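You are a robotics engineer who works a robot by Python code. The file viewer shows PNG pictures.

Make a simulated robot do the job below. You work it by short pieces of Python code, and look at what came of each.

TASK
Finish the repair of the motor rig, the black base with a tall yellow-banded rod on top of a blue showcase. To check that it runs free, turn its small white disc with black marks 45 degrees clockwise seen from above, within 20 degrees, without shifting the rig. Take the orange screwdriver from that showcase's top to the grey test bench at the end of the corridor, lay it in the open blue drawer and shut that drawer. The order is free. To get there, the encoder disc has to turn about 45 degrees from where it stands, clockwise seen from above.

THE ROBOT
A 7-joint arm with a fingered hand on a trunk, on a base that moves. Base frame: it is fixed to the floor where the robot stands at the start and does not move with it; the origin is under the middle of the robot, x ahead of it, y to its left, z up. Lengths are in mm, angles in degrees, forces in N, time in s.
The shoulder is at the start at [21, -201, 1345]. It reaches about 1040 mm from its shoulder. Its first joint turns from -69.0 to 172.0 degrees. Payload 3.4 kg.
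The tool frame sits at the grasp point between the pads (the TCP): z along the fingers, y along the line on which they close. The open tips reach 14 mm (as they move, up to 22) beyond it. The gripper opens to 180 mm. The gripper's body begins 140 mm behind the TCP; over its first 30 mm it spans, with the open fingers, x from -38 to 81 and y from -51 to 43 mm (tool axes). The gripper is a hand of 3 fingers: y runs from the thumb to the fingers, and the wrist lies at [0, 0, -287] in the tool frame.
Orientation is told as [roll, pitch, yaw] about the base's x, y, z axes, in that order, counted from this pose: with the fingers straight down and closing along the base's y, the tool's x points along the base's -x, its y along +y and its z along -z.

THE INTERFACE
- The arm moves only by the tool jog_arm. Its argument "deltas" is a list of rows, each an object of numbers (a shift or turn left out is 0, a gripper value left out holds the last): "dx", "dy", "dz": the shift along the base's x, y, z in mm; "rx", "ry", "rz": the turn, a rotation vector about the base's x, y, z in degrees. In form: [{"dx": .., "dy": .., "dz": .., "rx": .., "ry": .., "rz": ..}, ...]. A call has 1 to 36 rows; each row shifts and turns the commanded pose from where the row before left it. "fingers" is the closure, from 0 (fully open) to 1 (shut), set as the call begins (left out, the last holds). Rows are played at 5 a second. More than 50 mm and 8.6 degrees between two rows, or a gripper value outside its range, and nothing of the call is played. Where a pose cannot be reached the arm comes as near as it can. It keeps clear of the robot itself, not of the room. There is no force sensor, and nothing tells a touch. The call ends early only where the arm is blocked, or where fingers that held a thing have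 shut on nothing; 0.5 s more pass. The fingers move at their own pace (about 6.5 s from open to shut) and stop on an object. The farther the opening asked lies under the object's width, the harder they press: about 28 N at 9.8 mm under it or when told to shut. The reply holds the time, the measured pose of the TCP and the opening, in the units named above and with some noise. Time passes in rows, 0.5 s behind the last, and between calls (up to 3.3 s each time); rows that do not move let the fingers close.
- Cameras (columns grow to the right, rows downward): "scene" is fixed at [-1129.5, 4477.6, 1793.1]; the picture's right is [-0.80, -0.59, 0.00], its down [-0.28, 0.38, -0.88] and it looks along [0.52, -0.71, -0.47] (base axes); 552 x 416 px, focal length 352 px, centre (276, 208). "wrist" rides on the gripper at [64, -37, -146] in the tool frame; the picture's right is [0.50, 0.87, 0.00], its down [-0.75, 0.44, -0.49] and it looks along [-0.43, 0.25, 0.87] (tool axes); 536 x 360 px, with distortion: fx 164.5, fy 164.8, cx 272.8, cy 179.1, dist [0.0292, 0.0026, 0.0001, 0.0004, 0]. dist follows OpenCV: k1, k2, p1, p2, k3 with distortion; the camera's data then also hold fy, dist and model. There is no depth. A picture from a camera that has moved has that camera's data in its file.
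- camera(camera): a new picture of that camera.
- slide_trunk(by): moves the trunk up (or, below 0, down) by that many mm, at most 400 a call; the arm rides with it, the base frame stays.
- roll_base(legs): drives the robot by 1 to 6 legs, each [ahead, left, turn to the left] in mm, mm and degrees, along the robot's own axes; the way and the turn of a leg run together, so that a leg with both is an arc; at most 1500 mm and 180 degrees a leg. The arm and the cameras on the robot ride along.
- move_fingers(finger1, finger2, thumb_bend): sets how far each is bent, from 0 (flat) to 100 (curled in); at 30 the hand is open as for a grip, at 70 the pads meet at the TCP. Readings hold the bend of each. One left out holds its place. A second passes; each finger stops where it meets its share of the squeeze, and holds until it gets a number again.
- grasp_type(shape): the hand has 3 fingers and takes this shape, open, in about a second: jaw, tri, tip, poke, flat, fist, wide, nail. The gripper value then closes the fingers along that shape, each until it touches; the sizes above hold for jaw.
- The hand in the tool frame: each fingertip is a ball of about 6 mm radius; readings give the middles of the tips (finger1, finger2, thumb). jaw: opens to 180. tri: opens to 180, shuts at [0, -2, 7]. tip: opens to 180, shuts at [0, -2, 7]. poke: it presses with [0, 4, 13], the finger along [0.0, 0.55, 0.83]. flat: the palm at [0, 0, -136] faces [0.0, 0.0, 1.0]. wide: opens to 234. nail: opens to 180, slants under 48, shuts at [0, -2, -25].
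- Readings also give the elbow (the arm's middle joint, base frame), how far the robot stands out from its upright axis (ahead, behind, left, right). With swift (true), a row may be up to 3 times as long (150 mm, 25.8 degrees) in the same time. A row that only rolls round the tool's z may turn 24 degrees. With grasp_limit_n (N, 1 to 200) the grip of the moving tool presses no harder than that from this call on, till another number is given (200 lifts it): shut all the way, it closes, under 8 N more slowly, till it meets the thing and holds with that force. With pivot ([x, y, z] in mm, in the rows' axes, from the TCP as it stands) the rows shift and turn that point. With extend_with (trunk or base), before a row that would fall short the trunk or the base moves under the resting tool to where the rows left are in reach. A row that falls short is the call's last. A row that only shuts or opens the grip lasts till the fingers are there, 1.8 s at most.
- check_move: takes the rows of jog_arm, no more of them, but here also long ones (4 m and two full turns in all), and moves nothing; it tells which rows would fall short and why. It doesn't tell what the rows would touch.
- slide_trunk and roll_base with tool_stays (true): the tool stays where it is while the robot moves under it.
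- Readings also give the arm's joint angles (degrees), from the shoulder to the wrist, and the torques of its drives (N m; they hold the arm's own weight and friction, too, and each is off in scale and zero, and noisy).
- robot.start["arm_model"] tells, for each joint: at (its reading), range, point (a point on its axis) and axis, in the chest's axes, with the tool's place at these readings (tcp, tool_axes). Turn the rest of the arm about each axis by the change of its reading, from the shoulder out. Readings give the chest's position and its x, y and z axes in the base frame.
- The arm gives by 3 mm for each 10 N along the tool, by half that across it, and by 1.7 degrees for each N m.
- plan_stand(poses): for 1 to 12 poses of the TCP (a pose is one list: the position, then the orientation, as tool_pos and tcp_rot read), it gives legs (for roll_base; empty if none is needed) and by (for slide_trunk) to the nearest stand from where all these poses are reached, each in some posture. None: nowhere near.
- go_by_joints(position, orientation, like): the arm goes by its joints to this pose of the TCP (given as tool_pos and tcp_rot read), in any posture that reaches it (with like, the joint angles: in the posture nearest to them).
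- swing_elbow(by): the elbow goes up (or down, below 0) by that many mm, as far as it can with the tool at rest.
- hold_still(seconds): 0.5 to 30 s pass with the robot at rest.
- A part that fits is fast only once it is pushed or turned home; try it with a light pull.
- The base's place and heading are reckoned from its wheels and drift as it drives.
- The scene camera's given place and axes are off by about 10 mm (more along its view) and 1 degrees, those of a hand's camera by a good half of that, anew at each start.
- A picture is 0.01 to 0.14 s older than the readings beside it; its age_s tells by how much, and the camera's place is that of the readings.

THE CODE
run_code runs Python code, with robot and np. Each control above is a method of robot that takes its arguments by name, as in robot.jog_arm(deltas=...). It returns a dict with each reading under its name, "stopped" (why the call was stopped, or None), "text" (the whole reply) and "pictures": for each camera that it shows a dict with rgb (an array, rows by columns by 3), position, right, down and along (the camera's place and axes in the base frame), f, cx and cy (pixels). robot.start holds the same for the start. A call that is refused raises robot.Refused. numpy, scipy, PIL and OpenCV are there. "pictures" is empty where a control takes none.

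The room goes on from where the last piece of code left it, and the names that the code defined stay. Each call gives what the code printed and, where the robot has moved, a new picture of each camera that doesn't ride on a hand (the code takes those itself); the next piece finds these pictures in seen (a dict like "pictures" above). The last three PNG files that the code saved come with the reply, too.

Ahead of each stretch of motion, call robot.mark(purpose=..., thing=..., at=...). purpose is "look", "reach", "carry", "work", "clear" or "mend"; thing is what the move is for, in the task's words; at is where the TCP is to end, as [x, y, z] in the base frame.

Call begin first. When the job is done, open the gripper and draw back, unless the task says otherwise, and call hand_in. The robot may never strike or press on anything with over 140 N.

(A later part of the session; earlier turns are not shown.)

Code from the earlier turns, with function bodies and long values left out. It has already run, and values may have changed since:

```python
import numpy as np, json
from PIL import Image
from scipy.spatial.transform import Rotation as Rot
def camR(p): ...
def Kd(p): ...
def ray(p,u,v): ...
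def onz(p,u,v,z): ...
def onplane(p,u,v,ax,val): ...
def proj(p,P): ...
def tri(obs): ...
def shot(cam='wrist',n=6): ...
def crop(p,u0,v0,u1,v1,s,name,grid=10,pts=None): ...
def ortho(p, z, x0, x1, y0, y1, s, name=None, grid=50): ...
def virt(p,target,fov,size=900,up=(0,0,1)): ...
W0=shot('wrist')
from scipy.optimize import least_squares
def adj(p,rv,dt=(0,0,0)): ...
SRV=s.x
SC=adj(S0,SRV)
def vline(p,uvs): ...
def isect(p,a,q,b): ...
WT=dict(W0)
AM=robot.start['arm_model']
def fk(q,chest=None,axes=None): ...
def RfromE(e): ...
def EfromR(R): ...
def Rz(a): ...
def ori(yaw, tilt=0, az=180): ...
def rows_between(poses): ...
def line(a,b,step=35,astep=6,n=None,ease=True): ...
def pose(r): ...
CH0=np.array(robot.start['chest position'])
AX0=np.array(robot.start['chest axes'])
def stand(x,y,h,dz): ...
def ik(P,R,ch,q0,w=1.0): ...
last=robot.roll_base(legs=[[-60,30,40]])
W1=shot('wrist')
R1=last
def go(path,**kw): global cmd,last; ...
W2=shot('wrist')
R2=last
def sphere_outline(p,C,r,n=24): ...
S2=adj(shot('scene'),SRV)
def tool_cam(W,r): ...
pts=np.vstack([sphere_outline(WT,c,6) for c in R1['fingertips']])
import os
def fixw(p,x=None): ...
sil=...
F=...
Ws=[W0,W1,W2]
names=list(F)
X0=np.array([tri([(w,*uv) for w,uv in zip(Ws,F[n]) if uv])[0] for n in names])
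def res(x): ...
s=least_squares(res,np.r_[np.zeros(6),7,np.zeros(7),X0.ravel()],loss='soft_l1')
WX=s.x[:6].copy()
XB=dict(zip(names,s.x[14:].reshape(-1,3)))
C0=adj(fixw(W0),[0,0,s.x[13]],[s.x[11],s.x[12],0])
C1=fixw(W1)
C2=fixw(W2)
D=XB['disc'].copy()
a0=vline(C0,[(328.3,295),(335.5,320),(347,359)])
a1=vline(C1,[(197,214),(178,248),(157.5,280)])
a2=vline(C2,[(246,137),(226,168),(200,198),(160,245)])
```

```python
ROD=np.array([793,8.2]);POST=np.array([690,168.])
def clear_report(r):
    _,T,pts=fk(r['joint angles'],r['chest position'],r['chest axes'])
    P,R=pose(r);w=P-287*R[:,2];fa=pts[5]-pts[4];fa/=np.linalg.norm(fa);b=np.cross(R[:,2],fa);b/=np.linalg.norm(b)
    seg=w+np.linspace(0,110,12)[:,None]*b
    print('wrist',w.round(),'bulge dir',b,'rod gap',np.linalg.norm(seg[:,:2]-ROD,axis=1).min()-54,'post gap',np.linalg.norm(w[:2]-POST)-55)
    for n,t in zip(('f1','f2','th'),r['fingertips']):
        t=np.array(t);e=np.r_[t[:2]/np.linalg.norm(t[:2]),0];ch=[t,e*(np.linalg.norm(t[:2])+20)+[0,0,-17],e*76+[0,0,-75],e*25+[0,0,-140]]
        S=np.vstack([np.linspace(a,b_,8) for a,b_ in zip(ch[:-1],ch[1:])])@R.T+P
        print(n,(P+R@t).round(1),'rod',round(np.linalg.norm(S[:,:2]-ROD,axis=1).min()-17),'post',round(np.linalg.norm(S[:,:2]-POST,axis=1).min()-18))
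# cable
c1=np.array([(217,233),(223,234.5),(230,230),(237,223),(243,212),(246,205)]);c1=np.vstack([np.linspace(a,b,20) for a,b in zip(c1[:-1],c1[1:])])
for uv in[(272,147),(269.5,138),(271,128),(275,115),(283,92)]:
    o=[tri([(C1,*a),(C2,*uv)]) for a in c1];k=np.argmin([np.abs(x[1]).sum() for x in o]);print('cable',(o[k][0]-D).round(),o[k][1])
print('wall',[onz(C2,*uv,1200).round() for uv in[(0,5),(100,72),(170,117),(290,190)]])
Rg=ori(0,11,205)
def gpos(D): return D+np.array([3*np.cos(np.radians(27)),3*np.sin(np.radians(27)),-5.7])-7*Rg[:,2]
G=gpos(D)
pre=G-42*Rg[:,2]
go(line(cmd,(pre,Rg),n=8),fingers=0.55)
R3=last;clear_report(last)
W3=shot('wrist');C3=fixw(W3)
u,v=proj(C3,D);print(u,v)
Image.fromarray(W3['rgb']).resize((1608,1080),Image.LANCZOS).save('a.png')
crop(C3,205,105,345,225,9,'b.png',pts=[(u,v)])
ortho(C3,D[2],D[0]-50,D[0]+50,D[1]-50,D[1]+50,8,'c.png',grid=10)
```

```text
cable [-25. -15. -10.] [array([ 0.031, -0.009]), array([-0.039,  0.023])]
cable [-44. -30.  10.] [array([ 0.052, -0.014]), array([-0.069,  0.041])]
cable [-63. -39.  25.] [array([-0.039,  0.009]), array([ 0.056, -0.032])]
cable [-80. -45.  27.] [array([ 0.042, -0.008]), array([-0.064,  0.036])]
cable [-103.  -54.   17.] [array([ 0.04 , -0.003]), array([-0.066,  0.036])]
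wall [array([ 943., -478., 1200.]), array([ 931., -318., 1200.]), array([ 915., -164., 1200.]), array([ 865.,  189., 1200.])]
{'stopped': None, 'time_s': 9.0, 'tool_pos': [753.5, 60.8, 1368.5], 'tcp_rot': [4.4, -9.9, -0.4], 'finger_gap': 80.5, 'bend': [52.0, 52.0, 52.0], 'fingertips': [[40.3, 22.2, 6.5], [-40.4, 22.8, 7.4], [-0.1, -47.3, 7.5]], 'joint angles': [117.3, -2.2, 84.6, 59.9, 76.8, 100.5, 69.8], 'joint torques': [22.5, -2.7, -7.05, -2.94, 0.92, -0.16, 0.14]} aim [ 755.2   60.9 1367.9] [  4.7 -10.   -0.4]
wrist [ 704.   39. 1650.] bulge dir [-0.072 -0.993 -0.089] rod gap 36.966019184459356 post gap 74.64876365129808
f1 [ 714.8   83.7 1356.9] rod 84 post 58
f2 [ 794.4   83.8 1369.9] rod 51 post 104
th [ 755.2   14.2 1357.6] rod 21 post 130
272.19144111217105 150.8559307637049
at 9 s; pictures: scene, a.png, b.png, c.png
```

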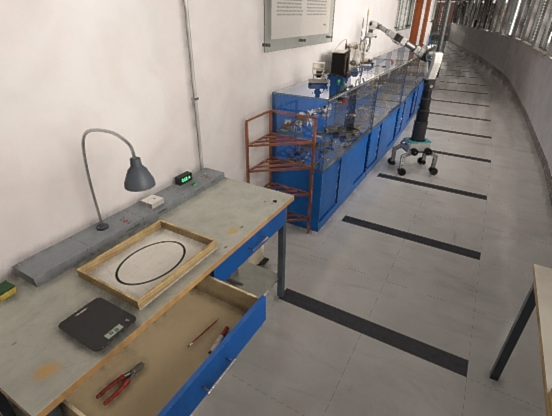

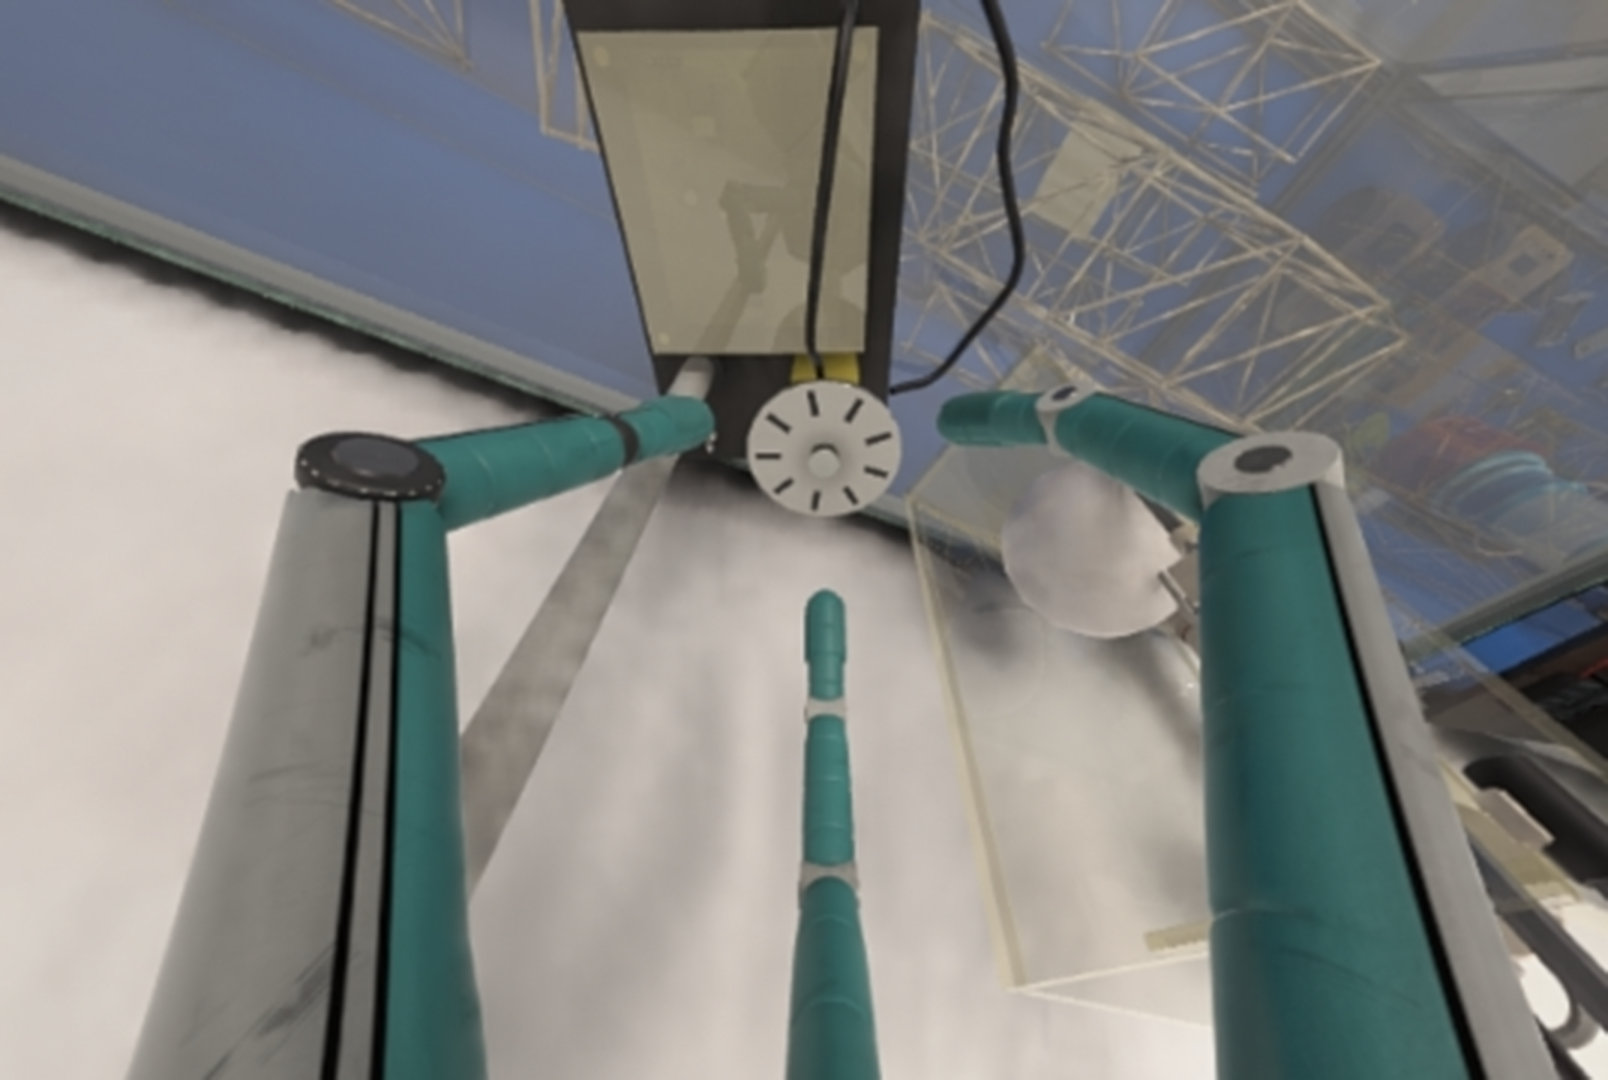

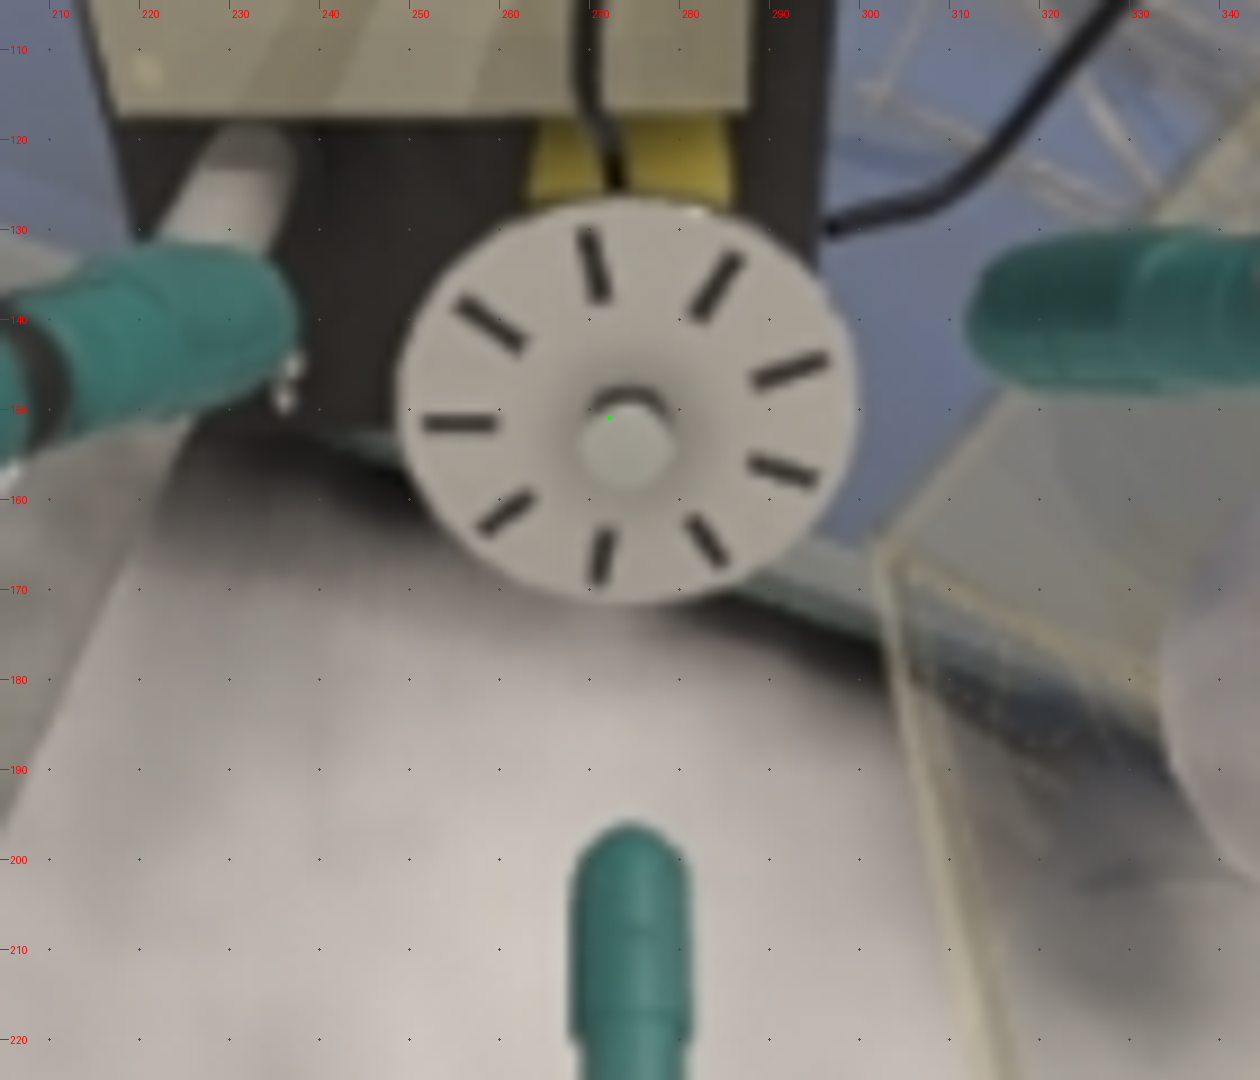

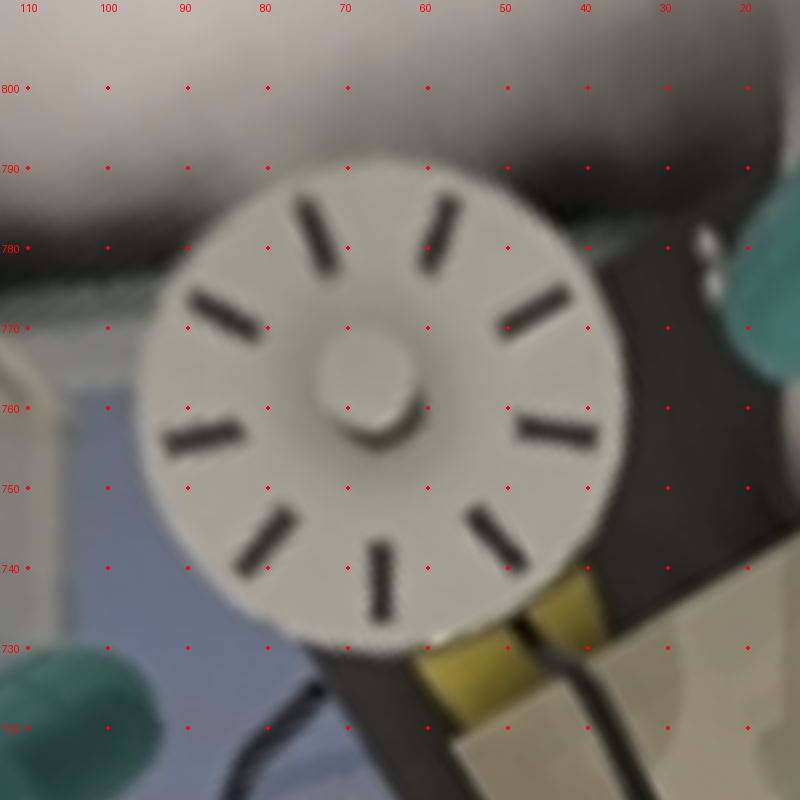

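```python
from scipy import ndimage as ndi
def marks(C,D,s=6):
    a=np.array(ortho(C,D[2],D[0]-40,D[0]+40,D[1]-40,D[1]+40,s,grid=0)).astype(float)
    g=a.mean(-1);bg=ndi.grey_closing(g,size=(7*s,7*s));dk=(bg-g)/bg
    lab,n=ndi.label(dk>0.25);out=[]
    for i in range(1,n+1):
        m=lab==i
        if not(10<m.sum()/s/s<60): continue
        cy,cx=ndi.center_of_mass(dk*m);p=np.array([D[0]+40-cy/s,D[1]+40-cx/s])
        if 15<np.linalg.norm(p-D[:2])<27: out.append(p)
    out=np.array(out)
    f=least_squares(lambda x:np.linalg.norm(out-x[:2],axis=1)-x[2],[D[0],D[1],22],loss='soft_l1',f_scale=.3).x
    ang=np.arctan2(out[:,1]-f[1],out[:,0]-f[0]);ph=np.degrees(np.angle(np.exp(9j*ang).mean()))/9%40
    return f,ph,len(out)
for z in(1320,1325,1330):
    print(z,[marks(c,np.array([761,65,z])) for c in(C1,C2,C3)])
rs=[robot.camera(camera='wrist')['pictures']['wrist'] for i in range(6)]
print([ (q['position'],q['along']) for q in rs])
P,R=pose(last);print(R.T@(W3['position']-P),R.T@camR(W3))
```

```text
1320 [(array([767.772,  70.389,  20.711]), np.float64(22.973805864423003), 2), (array([765.019,  65.121,  22.848]), np.float64(20.767138829517148), 9), (array([763.363,  67.545,  23.1  ]), np.float64(20.671879517047685), 9)]
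1325 [(array([764.166,  67.037,  21.987]), np.float64(20.465196921613057), 7), (array([761.741,  63.954,  22.365]), np.float64(20.76669750961516), 9), (array([760.772,  66.137,  22.456]), np.float64(20.67078875349642), 9)]
1330 [(array([759.521,  62.236,  21.605]), np.float64(20.462909859893227), 7), (array([758.464,  62.786,  21.884]), np.float64(20.758519375633465), 9), (array([758.182,  64.731,  21.807]), np.float64(20.673997608278178), 9)]
[(array([ 664.3,   14.6, 1499.4]), array([ 0.568,  0.308, -0.764])), (array([ 664.3,   14.6, 1499.4]), array([ 0.568,  0.308, -0.764])), (array([ 664.3,   14.6, 1499.4]), array([ 0.568,  0.308, -0.764])), (array([ 664.3,   14.6, 1499.4]), array([ 0.568,  0.308, -0.764])), (array([ 664.3,   14.6, 1499.4]), array([ 0.568,  0.308, -0.764])), (array([ 664.3,   14.6, 1499.4]), array([ 0.568,  0.308, -0.764]))]
[  65.046  -35.618 -147.398] [[ 0.5   -0.754 -0.426]
 [ 0.866  0.435  0.246]
 [-0.    -0.492  0.871]]
at 9 s; pictures: none, as the robot has not moved
```

```python
D=np.array([759.8,64.2,1327.7])
cmd=(cmd[0]+[-2.2,0.5,1.6],cmd[1])
Rg=ori(8,10,214)
def gpos(D): return D+np.array([2.5*np.cos(np.radians(36)),2.5*np.sin(np.radians(36)),-5.7])-7*Rg[:,2]
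G=gpos(D)
go(line(cmd,(G,Rg),n=7))
R4=last;clear_report(last)
W4=shot('wrist');C4=fixw(W4)
P,R=pose(last);print(R.T@(W4['position']-P))
for z in(1324,1327.7,1331): print(z,[marks(c,np.array([760,64,z])) for c in(C2,C3,C4)])
pts=np.vstack([sphere_outline(fixw(WT),c,6) for c in last['fingertips']])
crop(C4,205,105,345,225,9,'b.png',pts=pts)
ortho(C4,D[2],D[0]-70,D[0]+70,D[1]-70,D[1]+70,7,'c.png',grid=10)
```

```text
{'stopped': None, 'time_s': 10.9, 'tool_pos': [760.9, 66.0, 1329.5], 'tcp_rot': [4.3, -9.1, 7.6], 'finger_gap': 80.5, 'bend': [52.0, 52.0, 52.0], 'fingertips': [[40.3, 22.2, 6.5], [-40.4, 22.8, 7.4], [-0.1, -47.3, 7.5]], 'joint angles': [114.8, -1.7, 87.0, 61.1, 78.2, 98.5, 61.3], 'joint torques': [23.1, -2.16, -7.42, -2.81, 0.9, -0.15, 0.1]} aim [ 760.8   65.  1328.9] [ 4.4 -9.   7.7]
wrist [ 719.   39. 1612.] bulge dir [-0.082 -0.991 -0.108] rod gap 22.50869144303978 post gap 77.50189437938789
f1 [ 719.2   83.3 1318.4] rod 76 post 62
f2 [ 798.2   94.5 1330.3] rod 51 post 104
th [ 768.9   20.  1318.6] rod 8 post 132
[  64.053  -37.028 -147.031]
1324 [(array([762.401,  64.187,  22.465]), np.float64(20.765010447127594), 9), (array([761.293,  66.415,  22.587]), np.float64(20.673029752154036), 9), (array([762.38 ,  66.503,  22.986]), np.float64(20.824091647750194), 9)]
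1327.7 [(array([759.98 ,  63.326,  22.11 ]), np.float64(20.7678930373722), 9), (array([759.376,  65.377,  22.104]), np.float64(20.675171317404423), 9), (array([760.363,  64.989,  22.36 ]), np.float64(20.826182664814663), 9)]
1331 [(array([757.818,  62.559,  21.791]), np.float64(20.759779845058503), 9), (array([757.671,  64.445,  21.674]), np.float64(20.67422095909732), 9), (array([758.575,  63.637,  21.803]), np.float64(20.825185990495935), 9)]
at 11 s; pictures: scene, b.png, c.png
```

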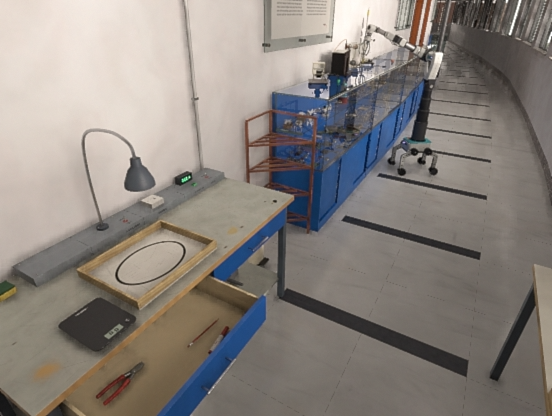

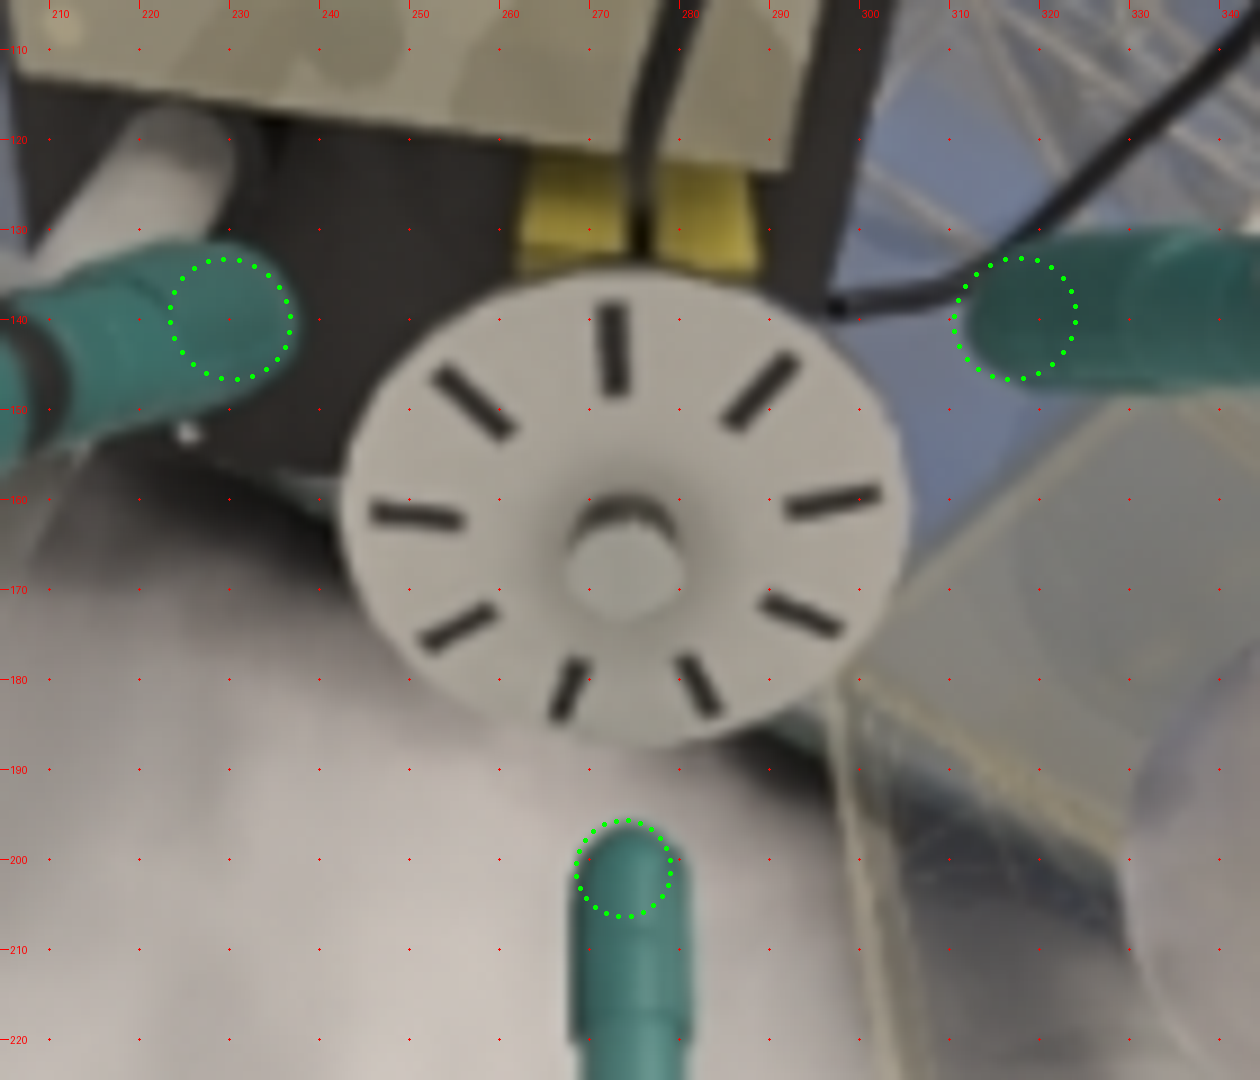

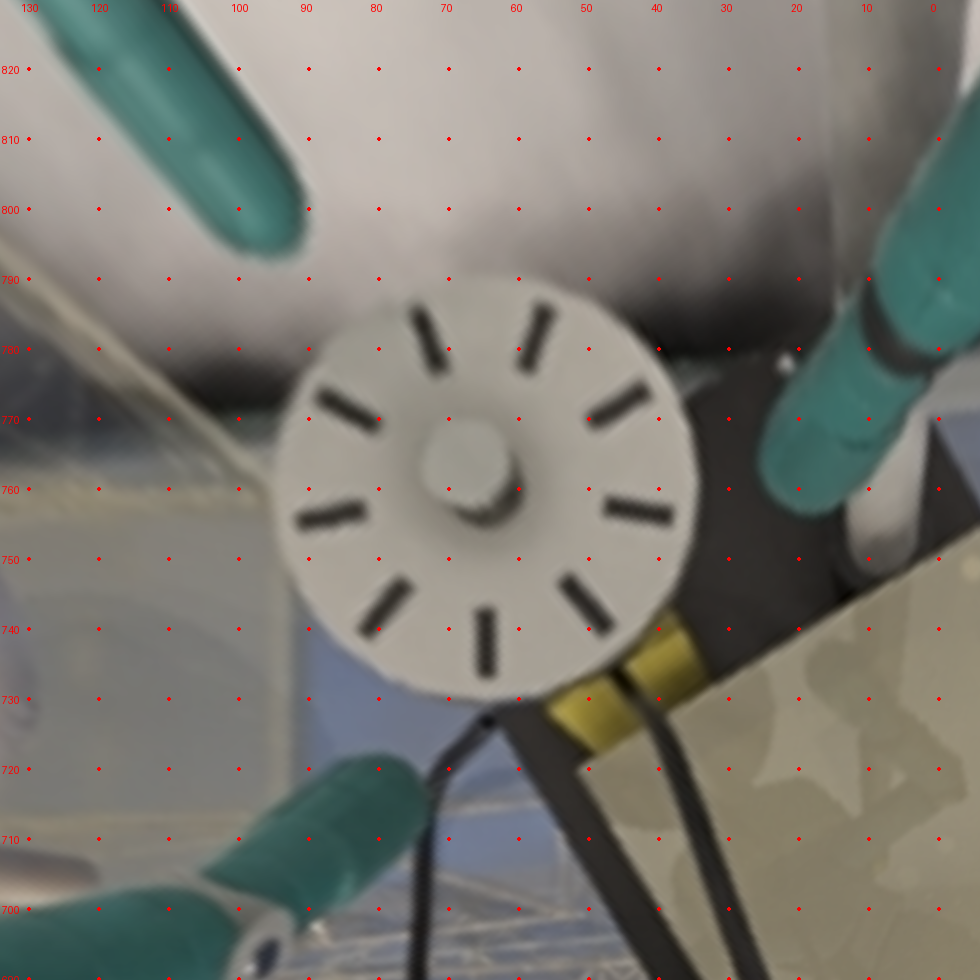

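```python
robot.mark(purpose='work',thing='white encoder disc of the motor rig',at=[761,64,1329])
def show(r): print({k:r[k] for k in('stopped','time_s','tool_pos','tcp_rot','finger_gap','bend','fingertips','joint angles','joint torques')})
last=robot.jog_arm(deltas=[{}],fingers=0.75,grasp_limit_n=3);print(last['text'])
W5=shot('wrist');C5=fixw(W5)
print(marks(C5,D))
crop(C5,205,105,345,225,9,'b.png')
ortho(C5,D[2],D[0]-70,D[0]+70,D[1]-70,D[1]+70,7,'c.png',grid=10)
```

```text
time_s: 11.8
tool_pos: [761.1, 65.0, 1328.0]
tcp_rot: [4.3, -9.1, 7.6]
finger_gap: 54.2
shape: jaw
bend: [58.0, 58.0, 58.0]
fingertips: [[28.2, 16.9, 6.6], [-28.1, 17.5, 7.1], [-0.3, -33.5, 6.8]]
joint angles: [114.7, -1.7, 87.1, 61.2, 78.2, 98.5, 61.3]
joint torques: [23.9, -3.65, -7.68, -3.11, 1.1, -0.06, 0.08]
elbow: [361.5, 80.8, 1503.1]
joints allow a turn about the tool's z of: [110.0, -240.0]
trunk travel left (down, up): [-451.0, 91.0]
robot x, y, heading: [-67.9, 10.9, 40.2]
stands out: [731.0, 279.0, 270.0, 567.0]
chest position: [-57.9, 8.5, 1343.8]
chest axes: [[0.7632, 0.6462, -0.0081], [-0.6461, 0.7632, 0.0043], [0.009, 0.002, 1.0]]
(array([758.942,  64.715,  22.358]), np.float64(20.947081325505028), 9)
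at 12 s; pictures: scene, b.png, c.png
```

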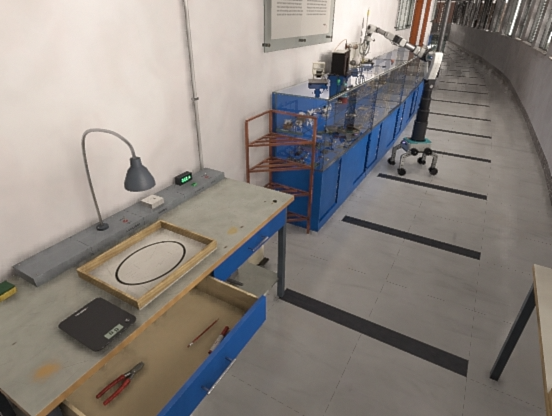

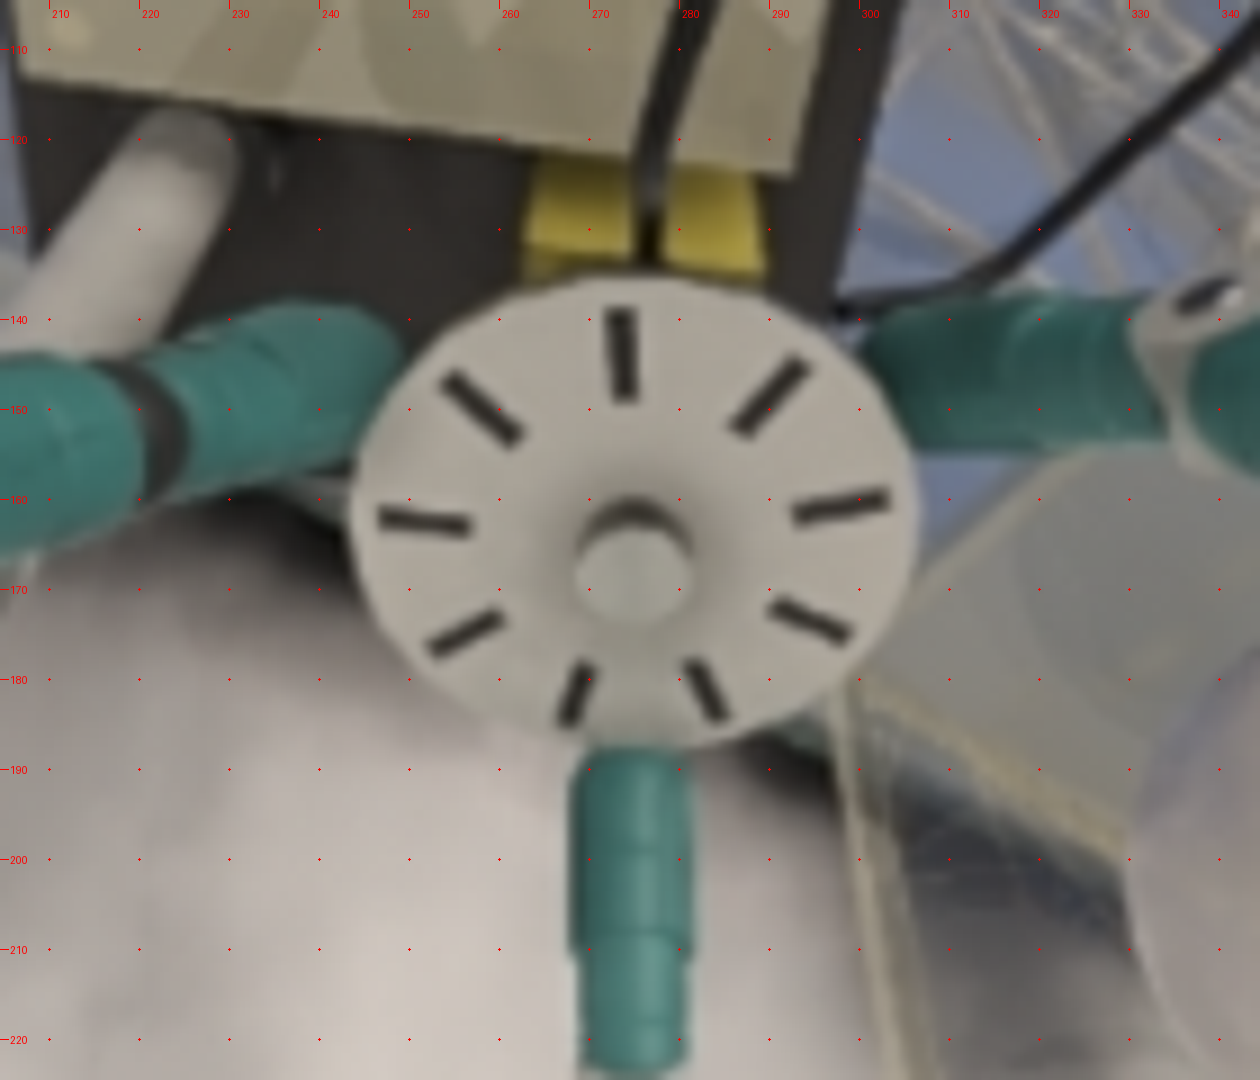

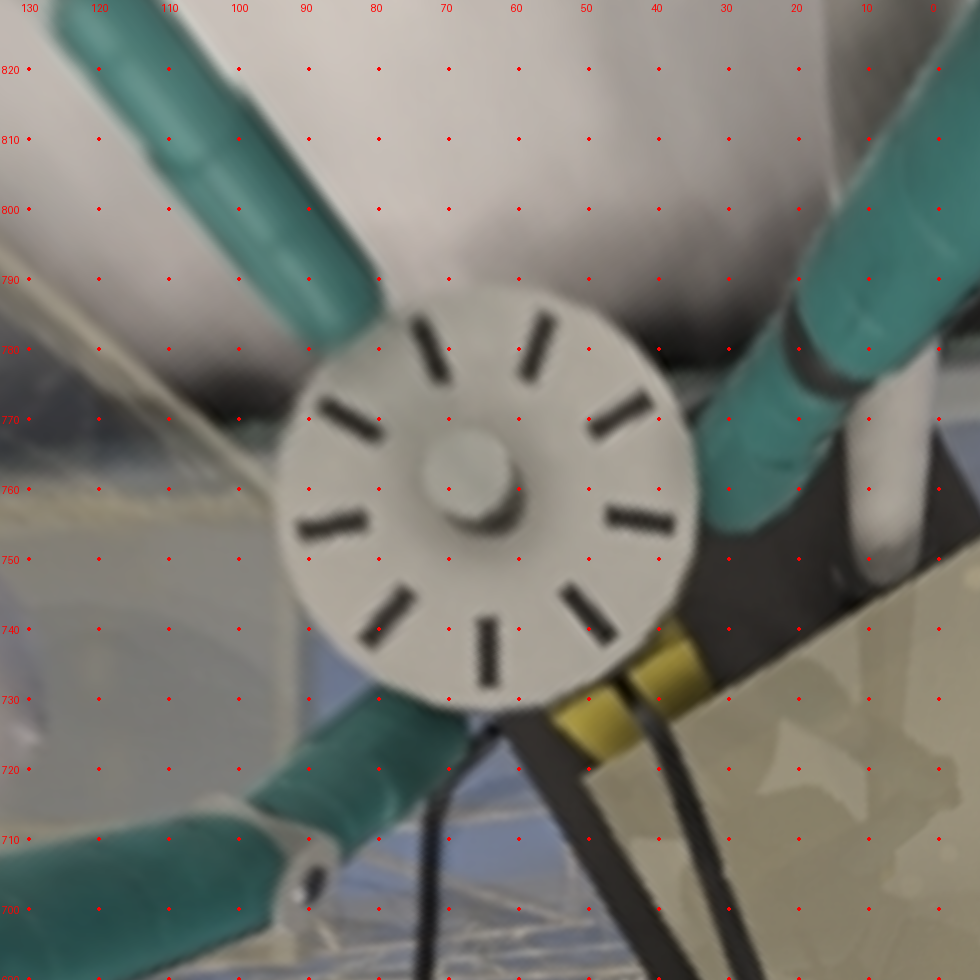

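```python
DC=np.array([759.6,64.3,1327.7]);G0,Rg0=cmd
def arc(a0,a1,n): return [(DC+Rz(a)@(G0-DC),Rz(a)@Rg0) for a in np.linspace(a0,a1,n+1)]
print(robot.check_move(deltas=rows_between(arc(0,-45,15)))['text'])
ok=go(arc(0,-21,7))
C6=fixw(shot('wrist'));m6=marks(C6,D);print(m6,'turned',(20.8-m6[1])%40)
clear_report(last)
ortho(C6,D[2],D[0]-70,D[0]+70,D[1]-70,D[1]+70,6,'a.png',grid=10)
if ok and abs((20.8-m6[1])%40-21)<4 and np.linalg.norm(m6[0][:2]-DC[:2])<4:
    go(arc(-21,-45,8))
    C7=fixw(shot('wrist'));m7=marks(C7,D);print(m7,'turned further',(m6[1]-m7[1])%40)
    clear_report(last)
    ortho(C7,D[2],D[0]-70,D[0]+70,D[1]-70,D[1]+70,6,'b.png',grid=10)
    Image.fromarray(C7['rgb']).resize((1608,1080),Image.LANCZOS).save('c.png')
```

```text
every row is in reach
fingertips at the last pose, as now bent (base frame): [[750.0, 94.0, 1318.0], [794.0, 60.0, 1327.0], [742.0, 37.0, 1319.0]]
{'stopped': None, 'time_s': 13.8, 'tool_pos': [760.9, 64.0, 1327.5], 'tcp_rot': [4.2, -9.1, -13.2], 'finger_gap': 54.8, 'bend': [58.0, 58.0, 58.0], 'fingertips': [[28.1, 16.6, 6.4], [-29.3, 15.6, 6.5], [-0.3, -33.5, 6.8]], 'joint angles': [113.2, -3.7, 84.2, 62.3, 78.1, 97.9, 82.0], 'joint torques': [24.55, -1.74, -7.82, -2.6, 0.75, 0.06, 0.17]} aim [ 761.    64.5 1328.9] [  4.4  -9.  -13.3]
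(array([759.887,  64.599,  22.218]), np.float64(39.76584361837759), 9) turned 21.034156381622413
wrist [ 712.   54. 1610.] bulge dir [-0.089 -0.995 -0.051] rod gap 30.741530250871676 post gap 61.232873931697256
f1 [ 738.6   86.7 1318. ] rod 79 post 36
f2 [ 793.6   72.8 1326.9] rod 47 post 107
th [ 755.1   31.6 1318.4] rod 27 post 122
{'stopped': None, 'time_s': 16.0, 'tool_pos': [761.1, 63.8, 1329.4], 'tcp_rot': [4.4, -9.0, -37.4], 'finger_gap': 54.8, 'bend': [58.0, 58.0, 58.0], 'fingertips': [[28.9, 16.2, 7.2], [-29.3, 15.6, 6.5], [-0.3, -33.5, 6.8]], 'joint angles': [111.5, -3.9, 81.0, 60.0, 77.6, 99.0, 107.5], 'joint torques': [24.43, -2.64, -8.08, -1.76, 0.9, -0.03, 0.15]} aim [ 760.9   63.9 1328.9] [  4.4  -9.  -37.3]
(array([759.007,  63.807,  22.15 ]), np.float64(15.798454747544557), 9) turned further 23.96738887083303
wrist [ 712.   73. 1612.] bulge dir [-0.071 -0.997  0.022] rod gap 31.250873229193928 post gap 42.0674627330031
f1 [ 749.3   93.8 1319. ] rod 79 post 25
f2 [ 794.5   58.5 1328.8] rod 33 post 108
th [ 742.5   36.6 1320.2] rod 41 post 106
at 16 s; pictures: scene, a.png, b.png, c.png
```

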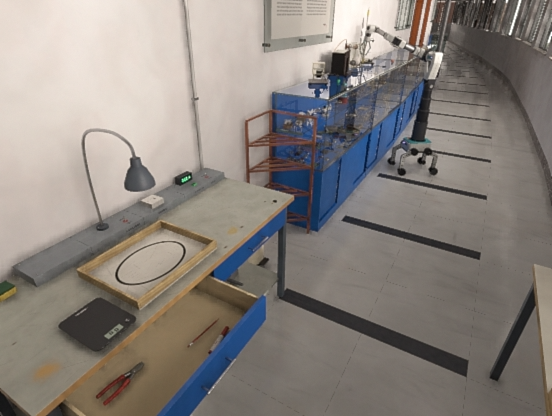

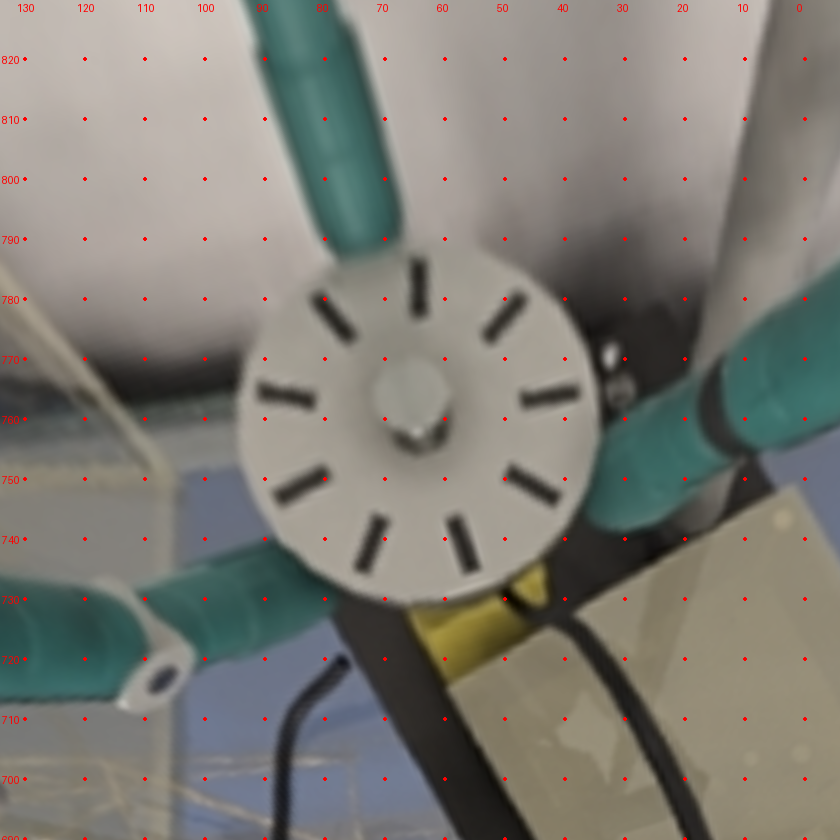

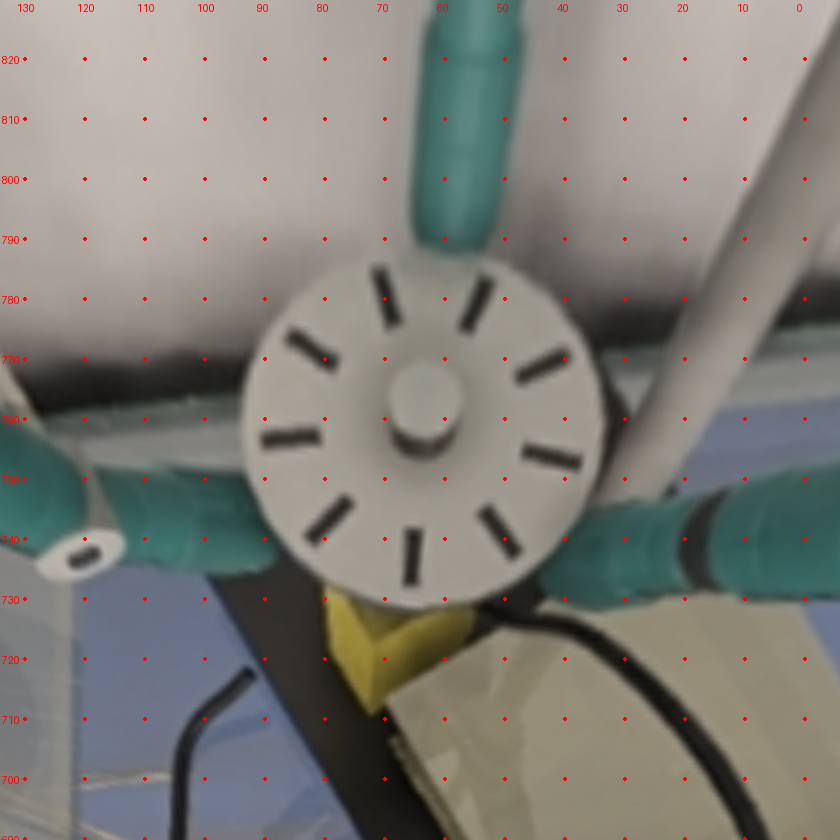

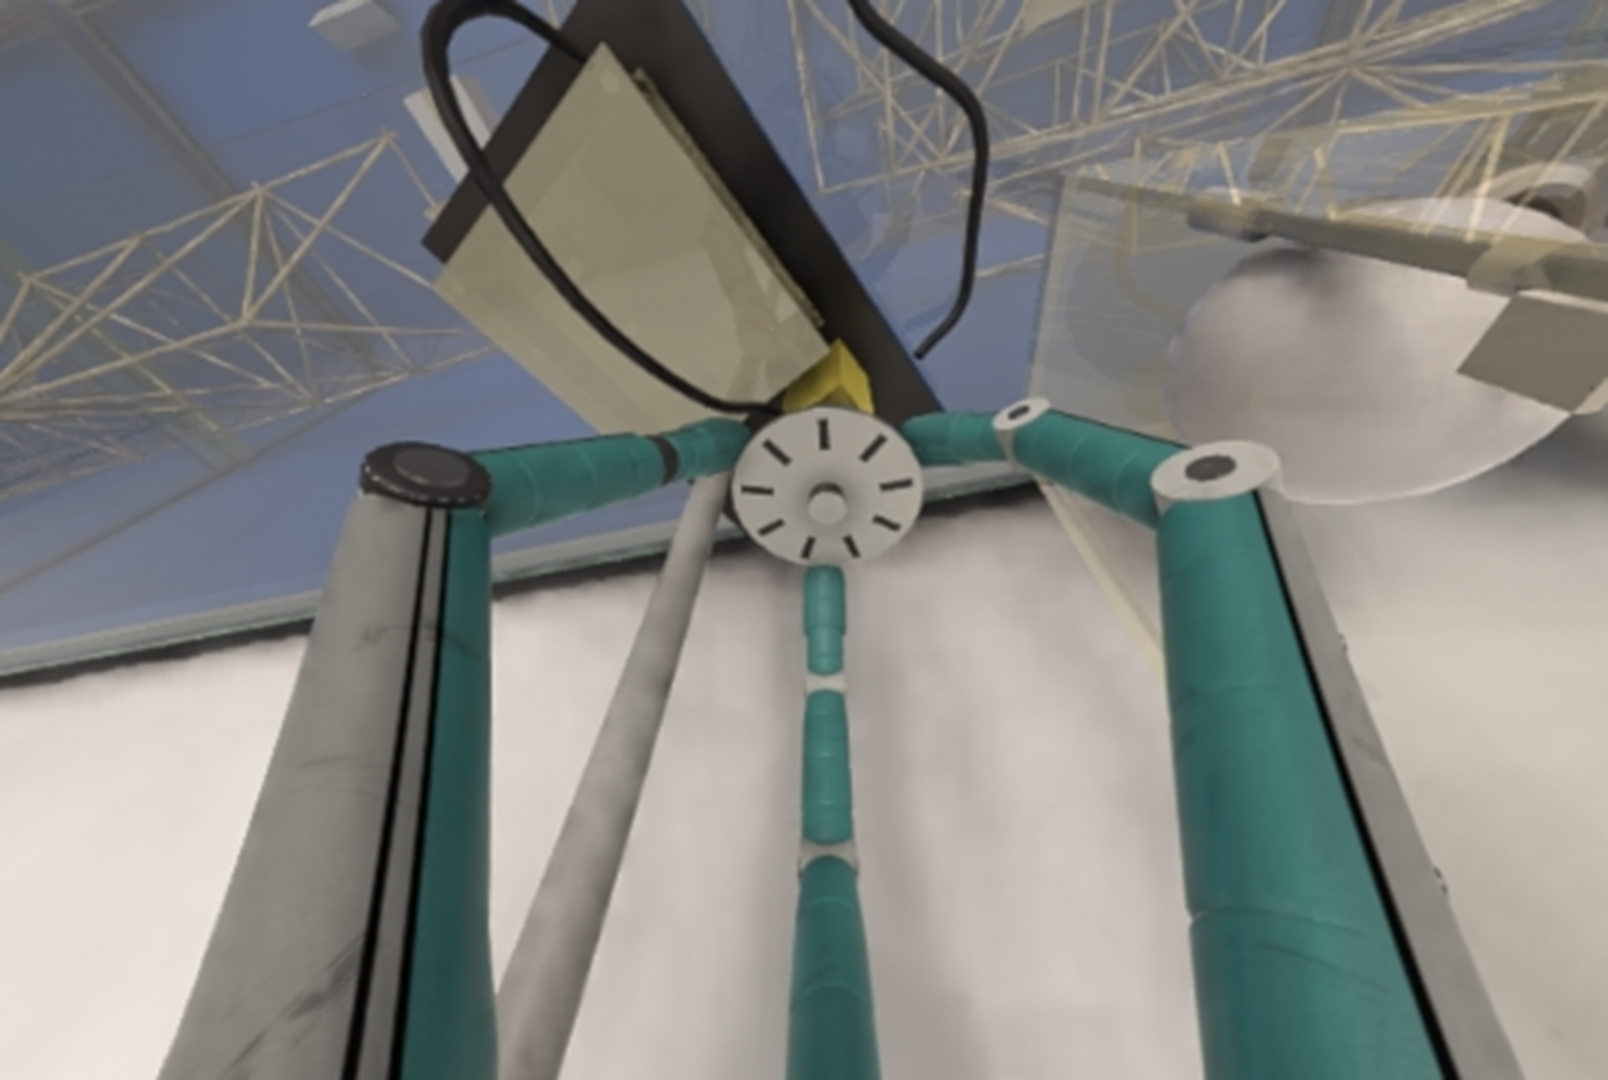

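```python
robot.mark(purpose='clear',thing='white encoder disc of the motor rig',at=[750,56,1396])
p0,Rc=cmd
path=[cmd]*6+[(p0+d,Rc) for d in np.array([[0,0,4],[-1,0,12],[-2,-1,24],[-4,-3,39],[-7,-5,55],[-11,-8,67]])]
go(path,fingers=0.56)
C8=fixw(shot('wrist'));print(marks(C8,D));clear_report(last)
for c,n in((C2,'t1'),(C8,'t2')): ortho(c,1272,600,830,-110,130,3,n+'.png',grid=20)
Image.fromarray(np.hstack([np.array(Image.open(f't{i}.png')) for i in(1,2)])).save('a.png')
for i in(1,2): os.remove(f't{i}.png')
print([onz(C0,*uv,1214).round() for uv in[(166,174.5),(203,185),(240.5,193.5),(222,189)]])
```

```text
{'stopped': None, 'time_s': 19.7, 'tool_pos': [749.6, 55.4, 1395.0], 'tcp_rot': [4.4, -9.0, -37.4], 'finger_gap': 78.4, 'bend': [53.0, 53.0, 53.0], 'fingertips': [[38.3, 21.7, 7.4], [-40.7, 23.0, 7.1], [-0.3, -44.8, 7.4]], 'joint angles': [117.0, -0.3, 78.4, 51.6, 75.8, 104.8, 110.3], 'joint torques': [23.37, -2.52, -6.67, -2.28, 0.69, -0.04, 0.13]} aim [ 749.9   55.9 1395.9] [  4.4  -9.  -37.3]
(array([758.584,  63.538,  22.256]), np.float64(15.550824400713914), 9)
wrist [ 701.   65. 1678.] bulge dir [-0.019 -0.999  0.031] rod gap 39.54144602264293 post gap 48.454114029245375
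f1 [ 733.7   95.5 1383.4] rod 88 post 26
f2 [ 796.5   49.1 1396.1] rod 24 post 108
th [ 724.4   19.2 1384.4] rod 52 post 112
[array([ 620., -668., 1214.]), array([ 603., -573., 1214.]), array([ 577., -470., 1214.]), array([ 589., -522., 1214.])]
at 20 s; pictures: scene, a.png
```

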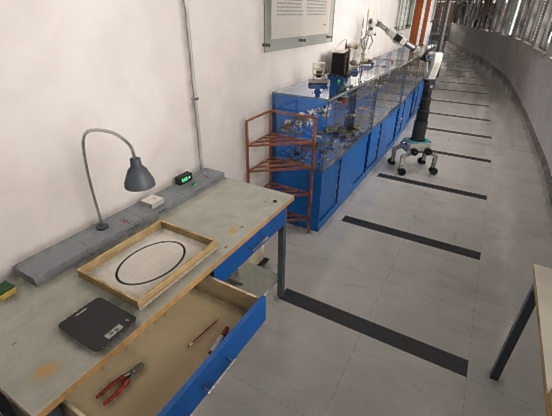

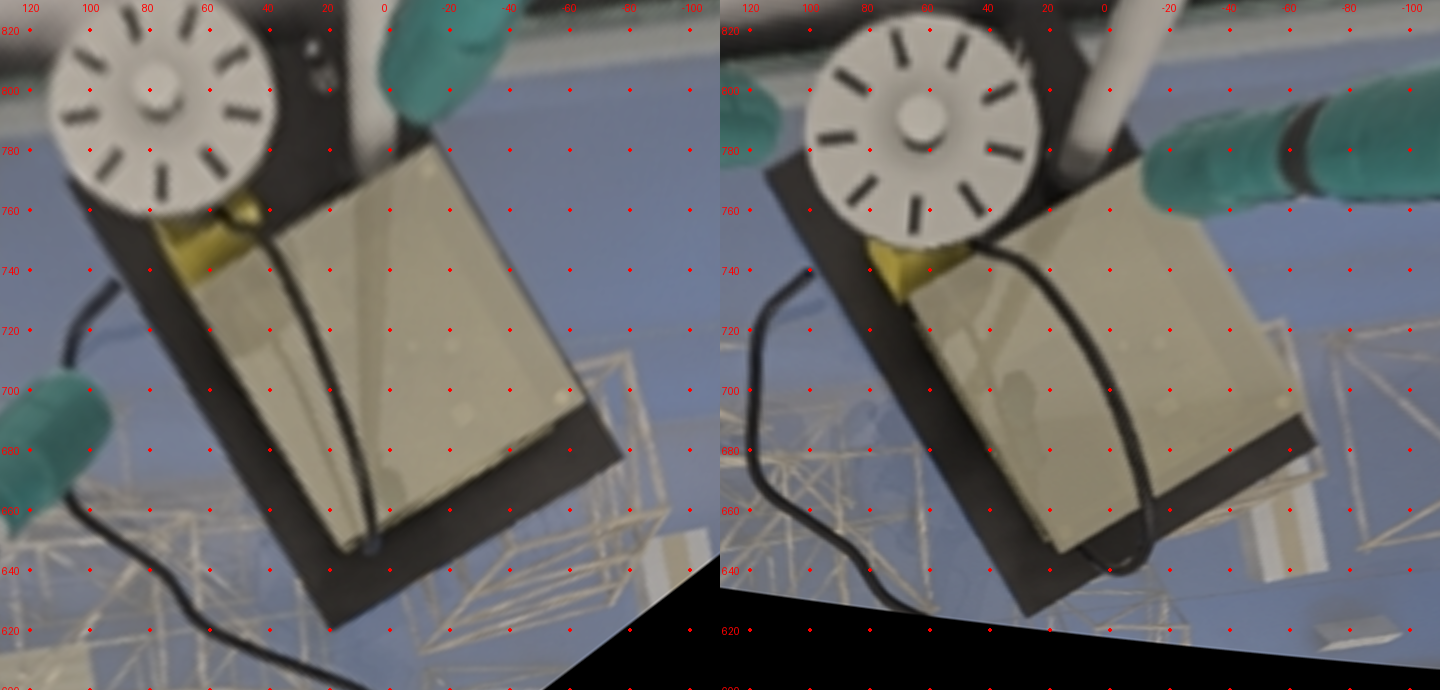

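```python
from scipy.interpolate import PchipInterpolator
from scipy.spatial.transform import Slerp
def spline(poses,n):
    P=np.array([p for p,R in poses],float);s=np.r_[0,np.cumsum(np.linalg.norm(np.diff(P,axis=0),axis=1))];s/=s[-1]
    f=PchipInterpolator(s,P);sl=Slerp(s,Rot.from_matrix([R for p,R in poses]))
    t=np.linspace(0,1,n+1);t=np.clip(0.3*t+0.7*(3*t*t-2*t**3),0,1)
    return [(f(x),sl(x).as_matrix()) for x in t]
robot.mark(purpose='reach',thing='orange screwdriver',at=[597,-525,1216])
path=spline([cmd,(np.array([680,15,1405]),ori(-42,9,170)),(np.array([620,-150,1400]),ori(-55,5,170)),(np.array([598,-440,1350]),ori(-74,0)),(np.array([597,-524,1290]),ori(-77.5))],22)
go(path)
R9=last;W9=shot('wrist');C9=fixw(W9)
Image.fromarray(C9['rgb']).resize((1608,1080),Image.LANCZOS).save('a.png')
ortho(C9,1214,520,680,-720,-440,5,'b.png',grid=20)
crop(C9,200,90,360,260,7,'c.png')
```

```text
{'stopped': None, 'time_s': 24.6, 'tool_pos': [595.9, -524.4, 1289.8], 'tcp_rot': [-0.2, -0.1, -77.4], 'finger_gap': 78.2, 'bend': [53.0, 53.0, 53.0], 'fingertips': [[38.3, 21.7, 7.4], [-40.7, 23.0, 7.1], [-0.3, -44.8, 7.4]], 'joint angles': [131.5, 38.7, 68.9, 69.4, 58.5, 93.9, 92.4], 'joint torques': [8.55, -15.52, -7.48, -4.73, 0.8, -0.08, 0.08]} aim [ 597. -524. 1290.] [  0.    0.  -77.5]
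at 25 s; pictures: scene, a.png, b.png, c.png
```

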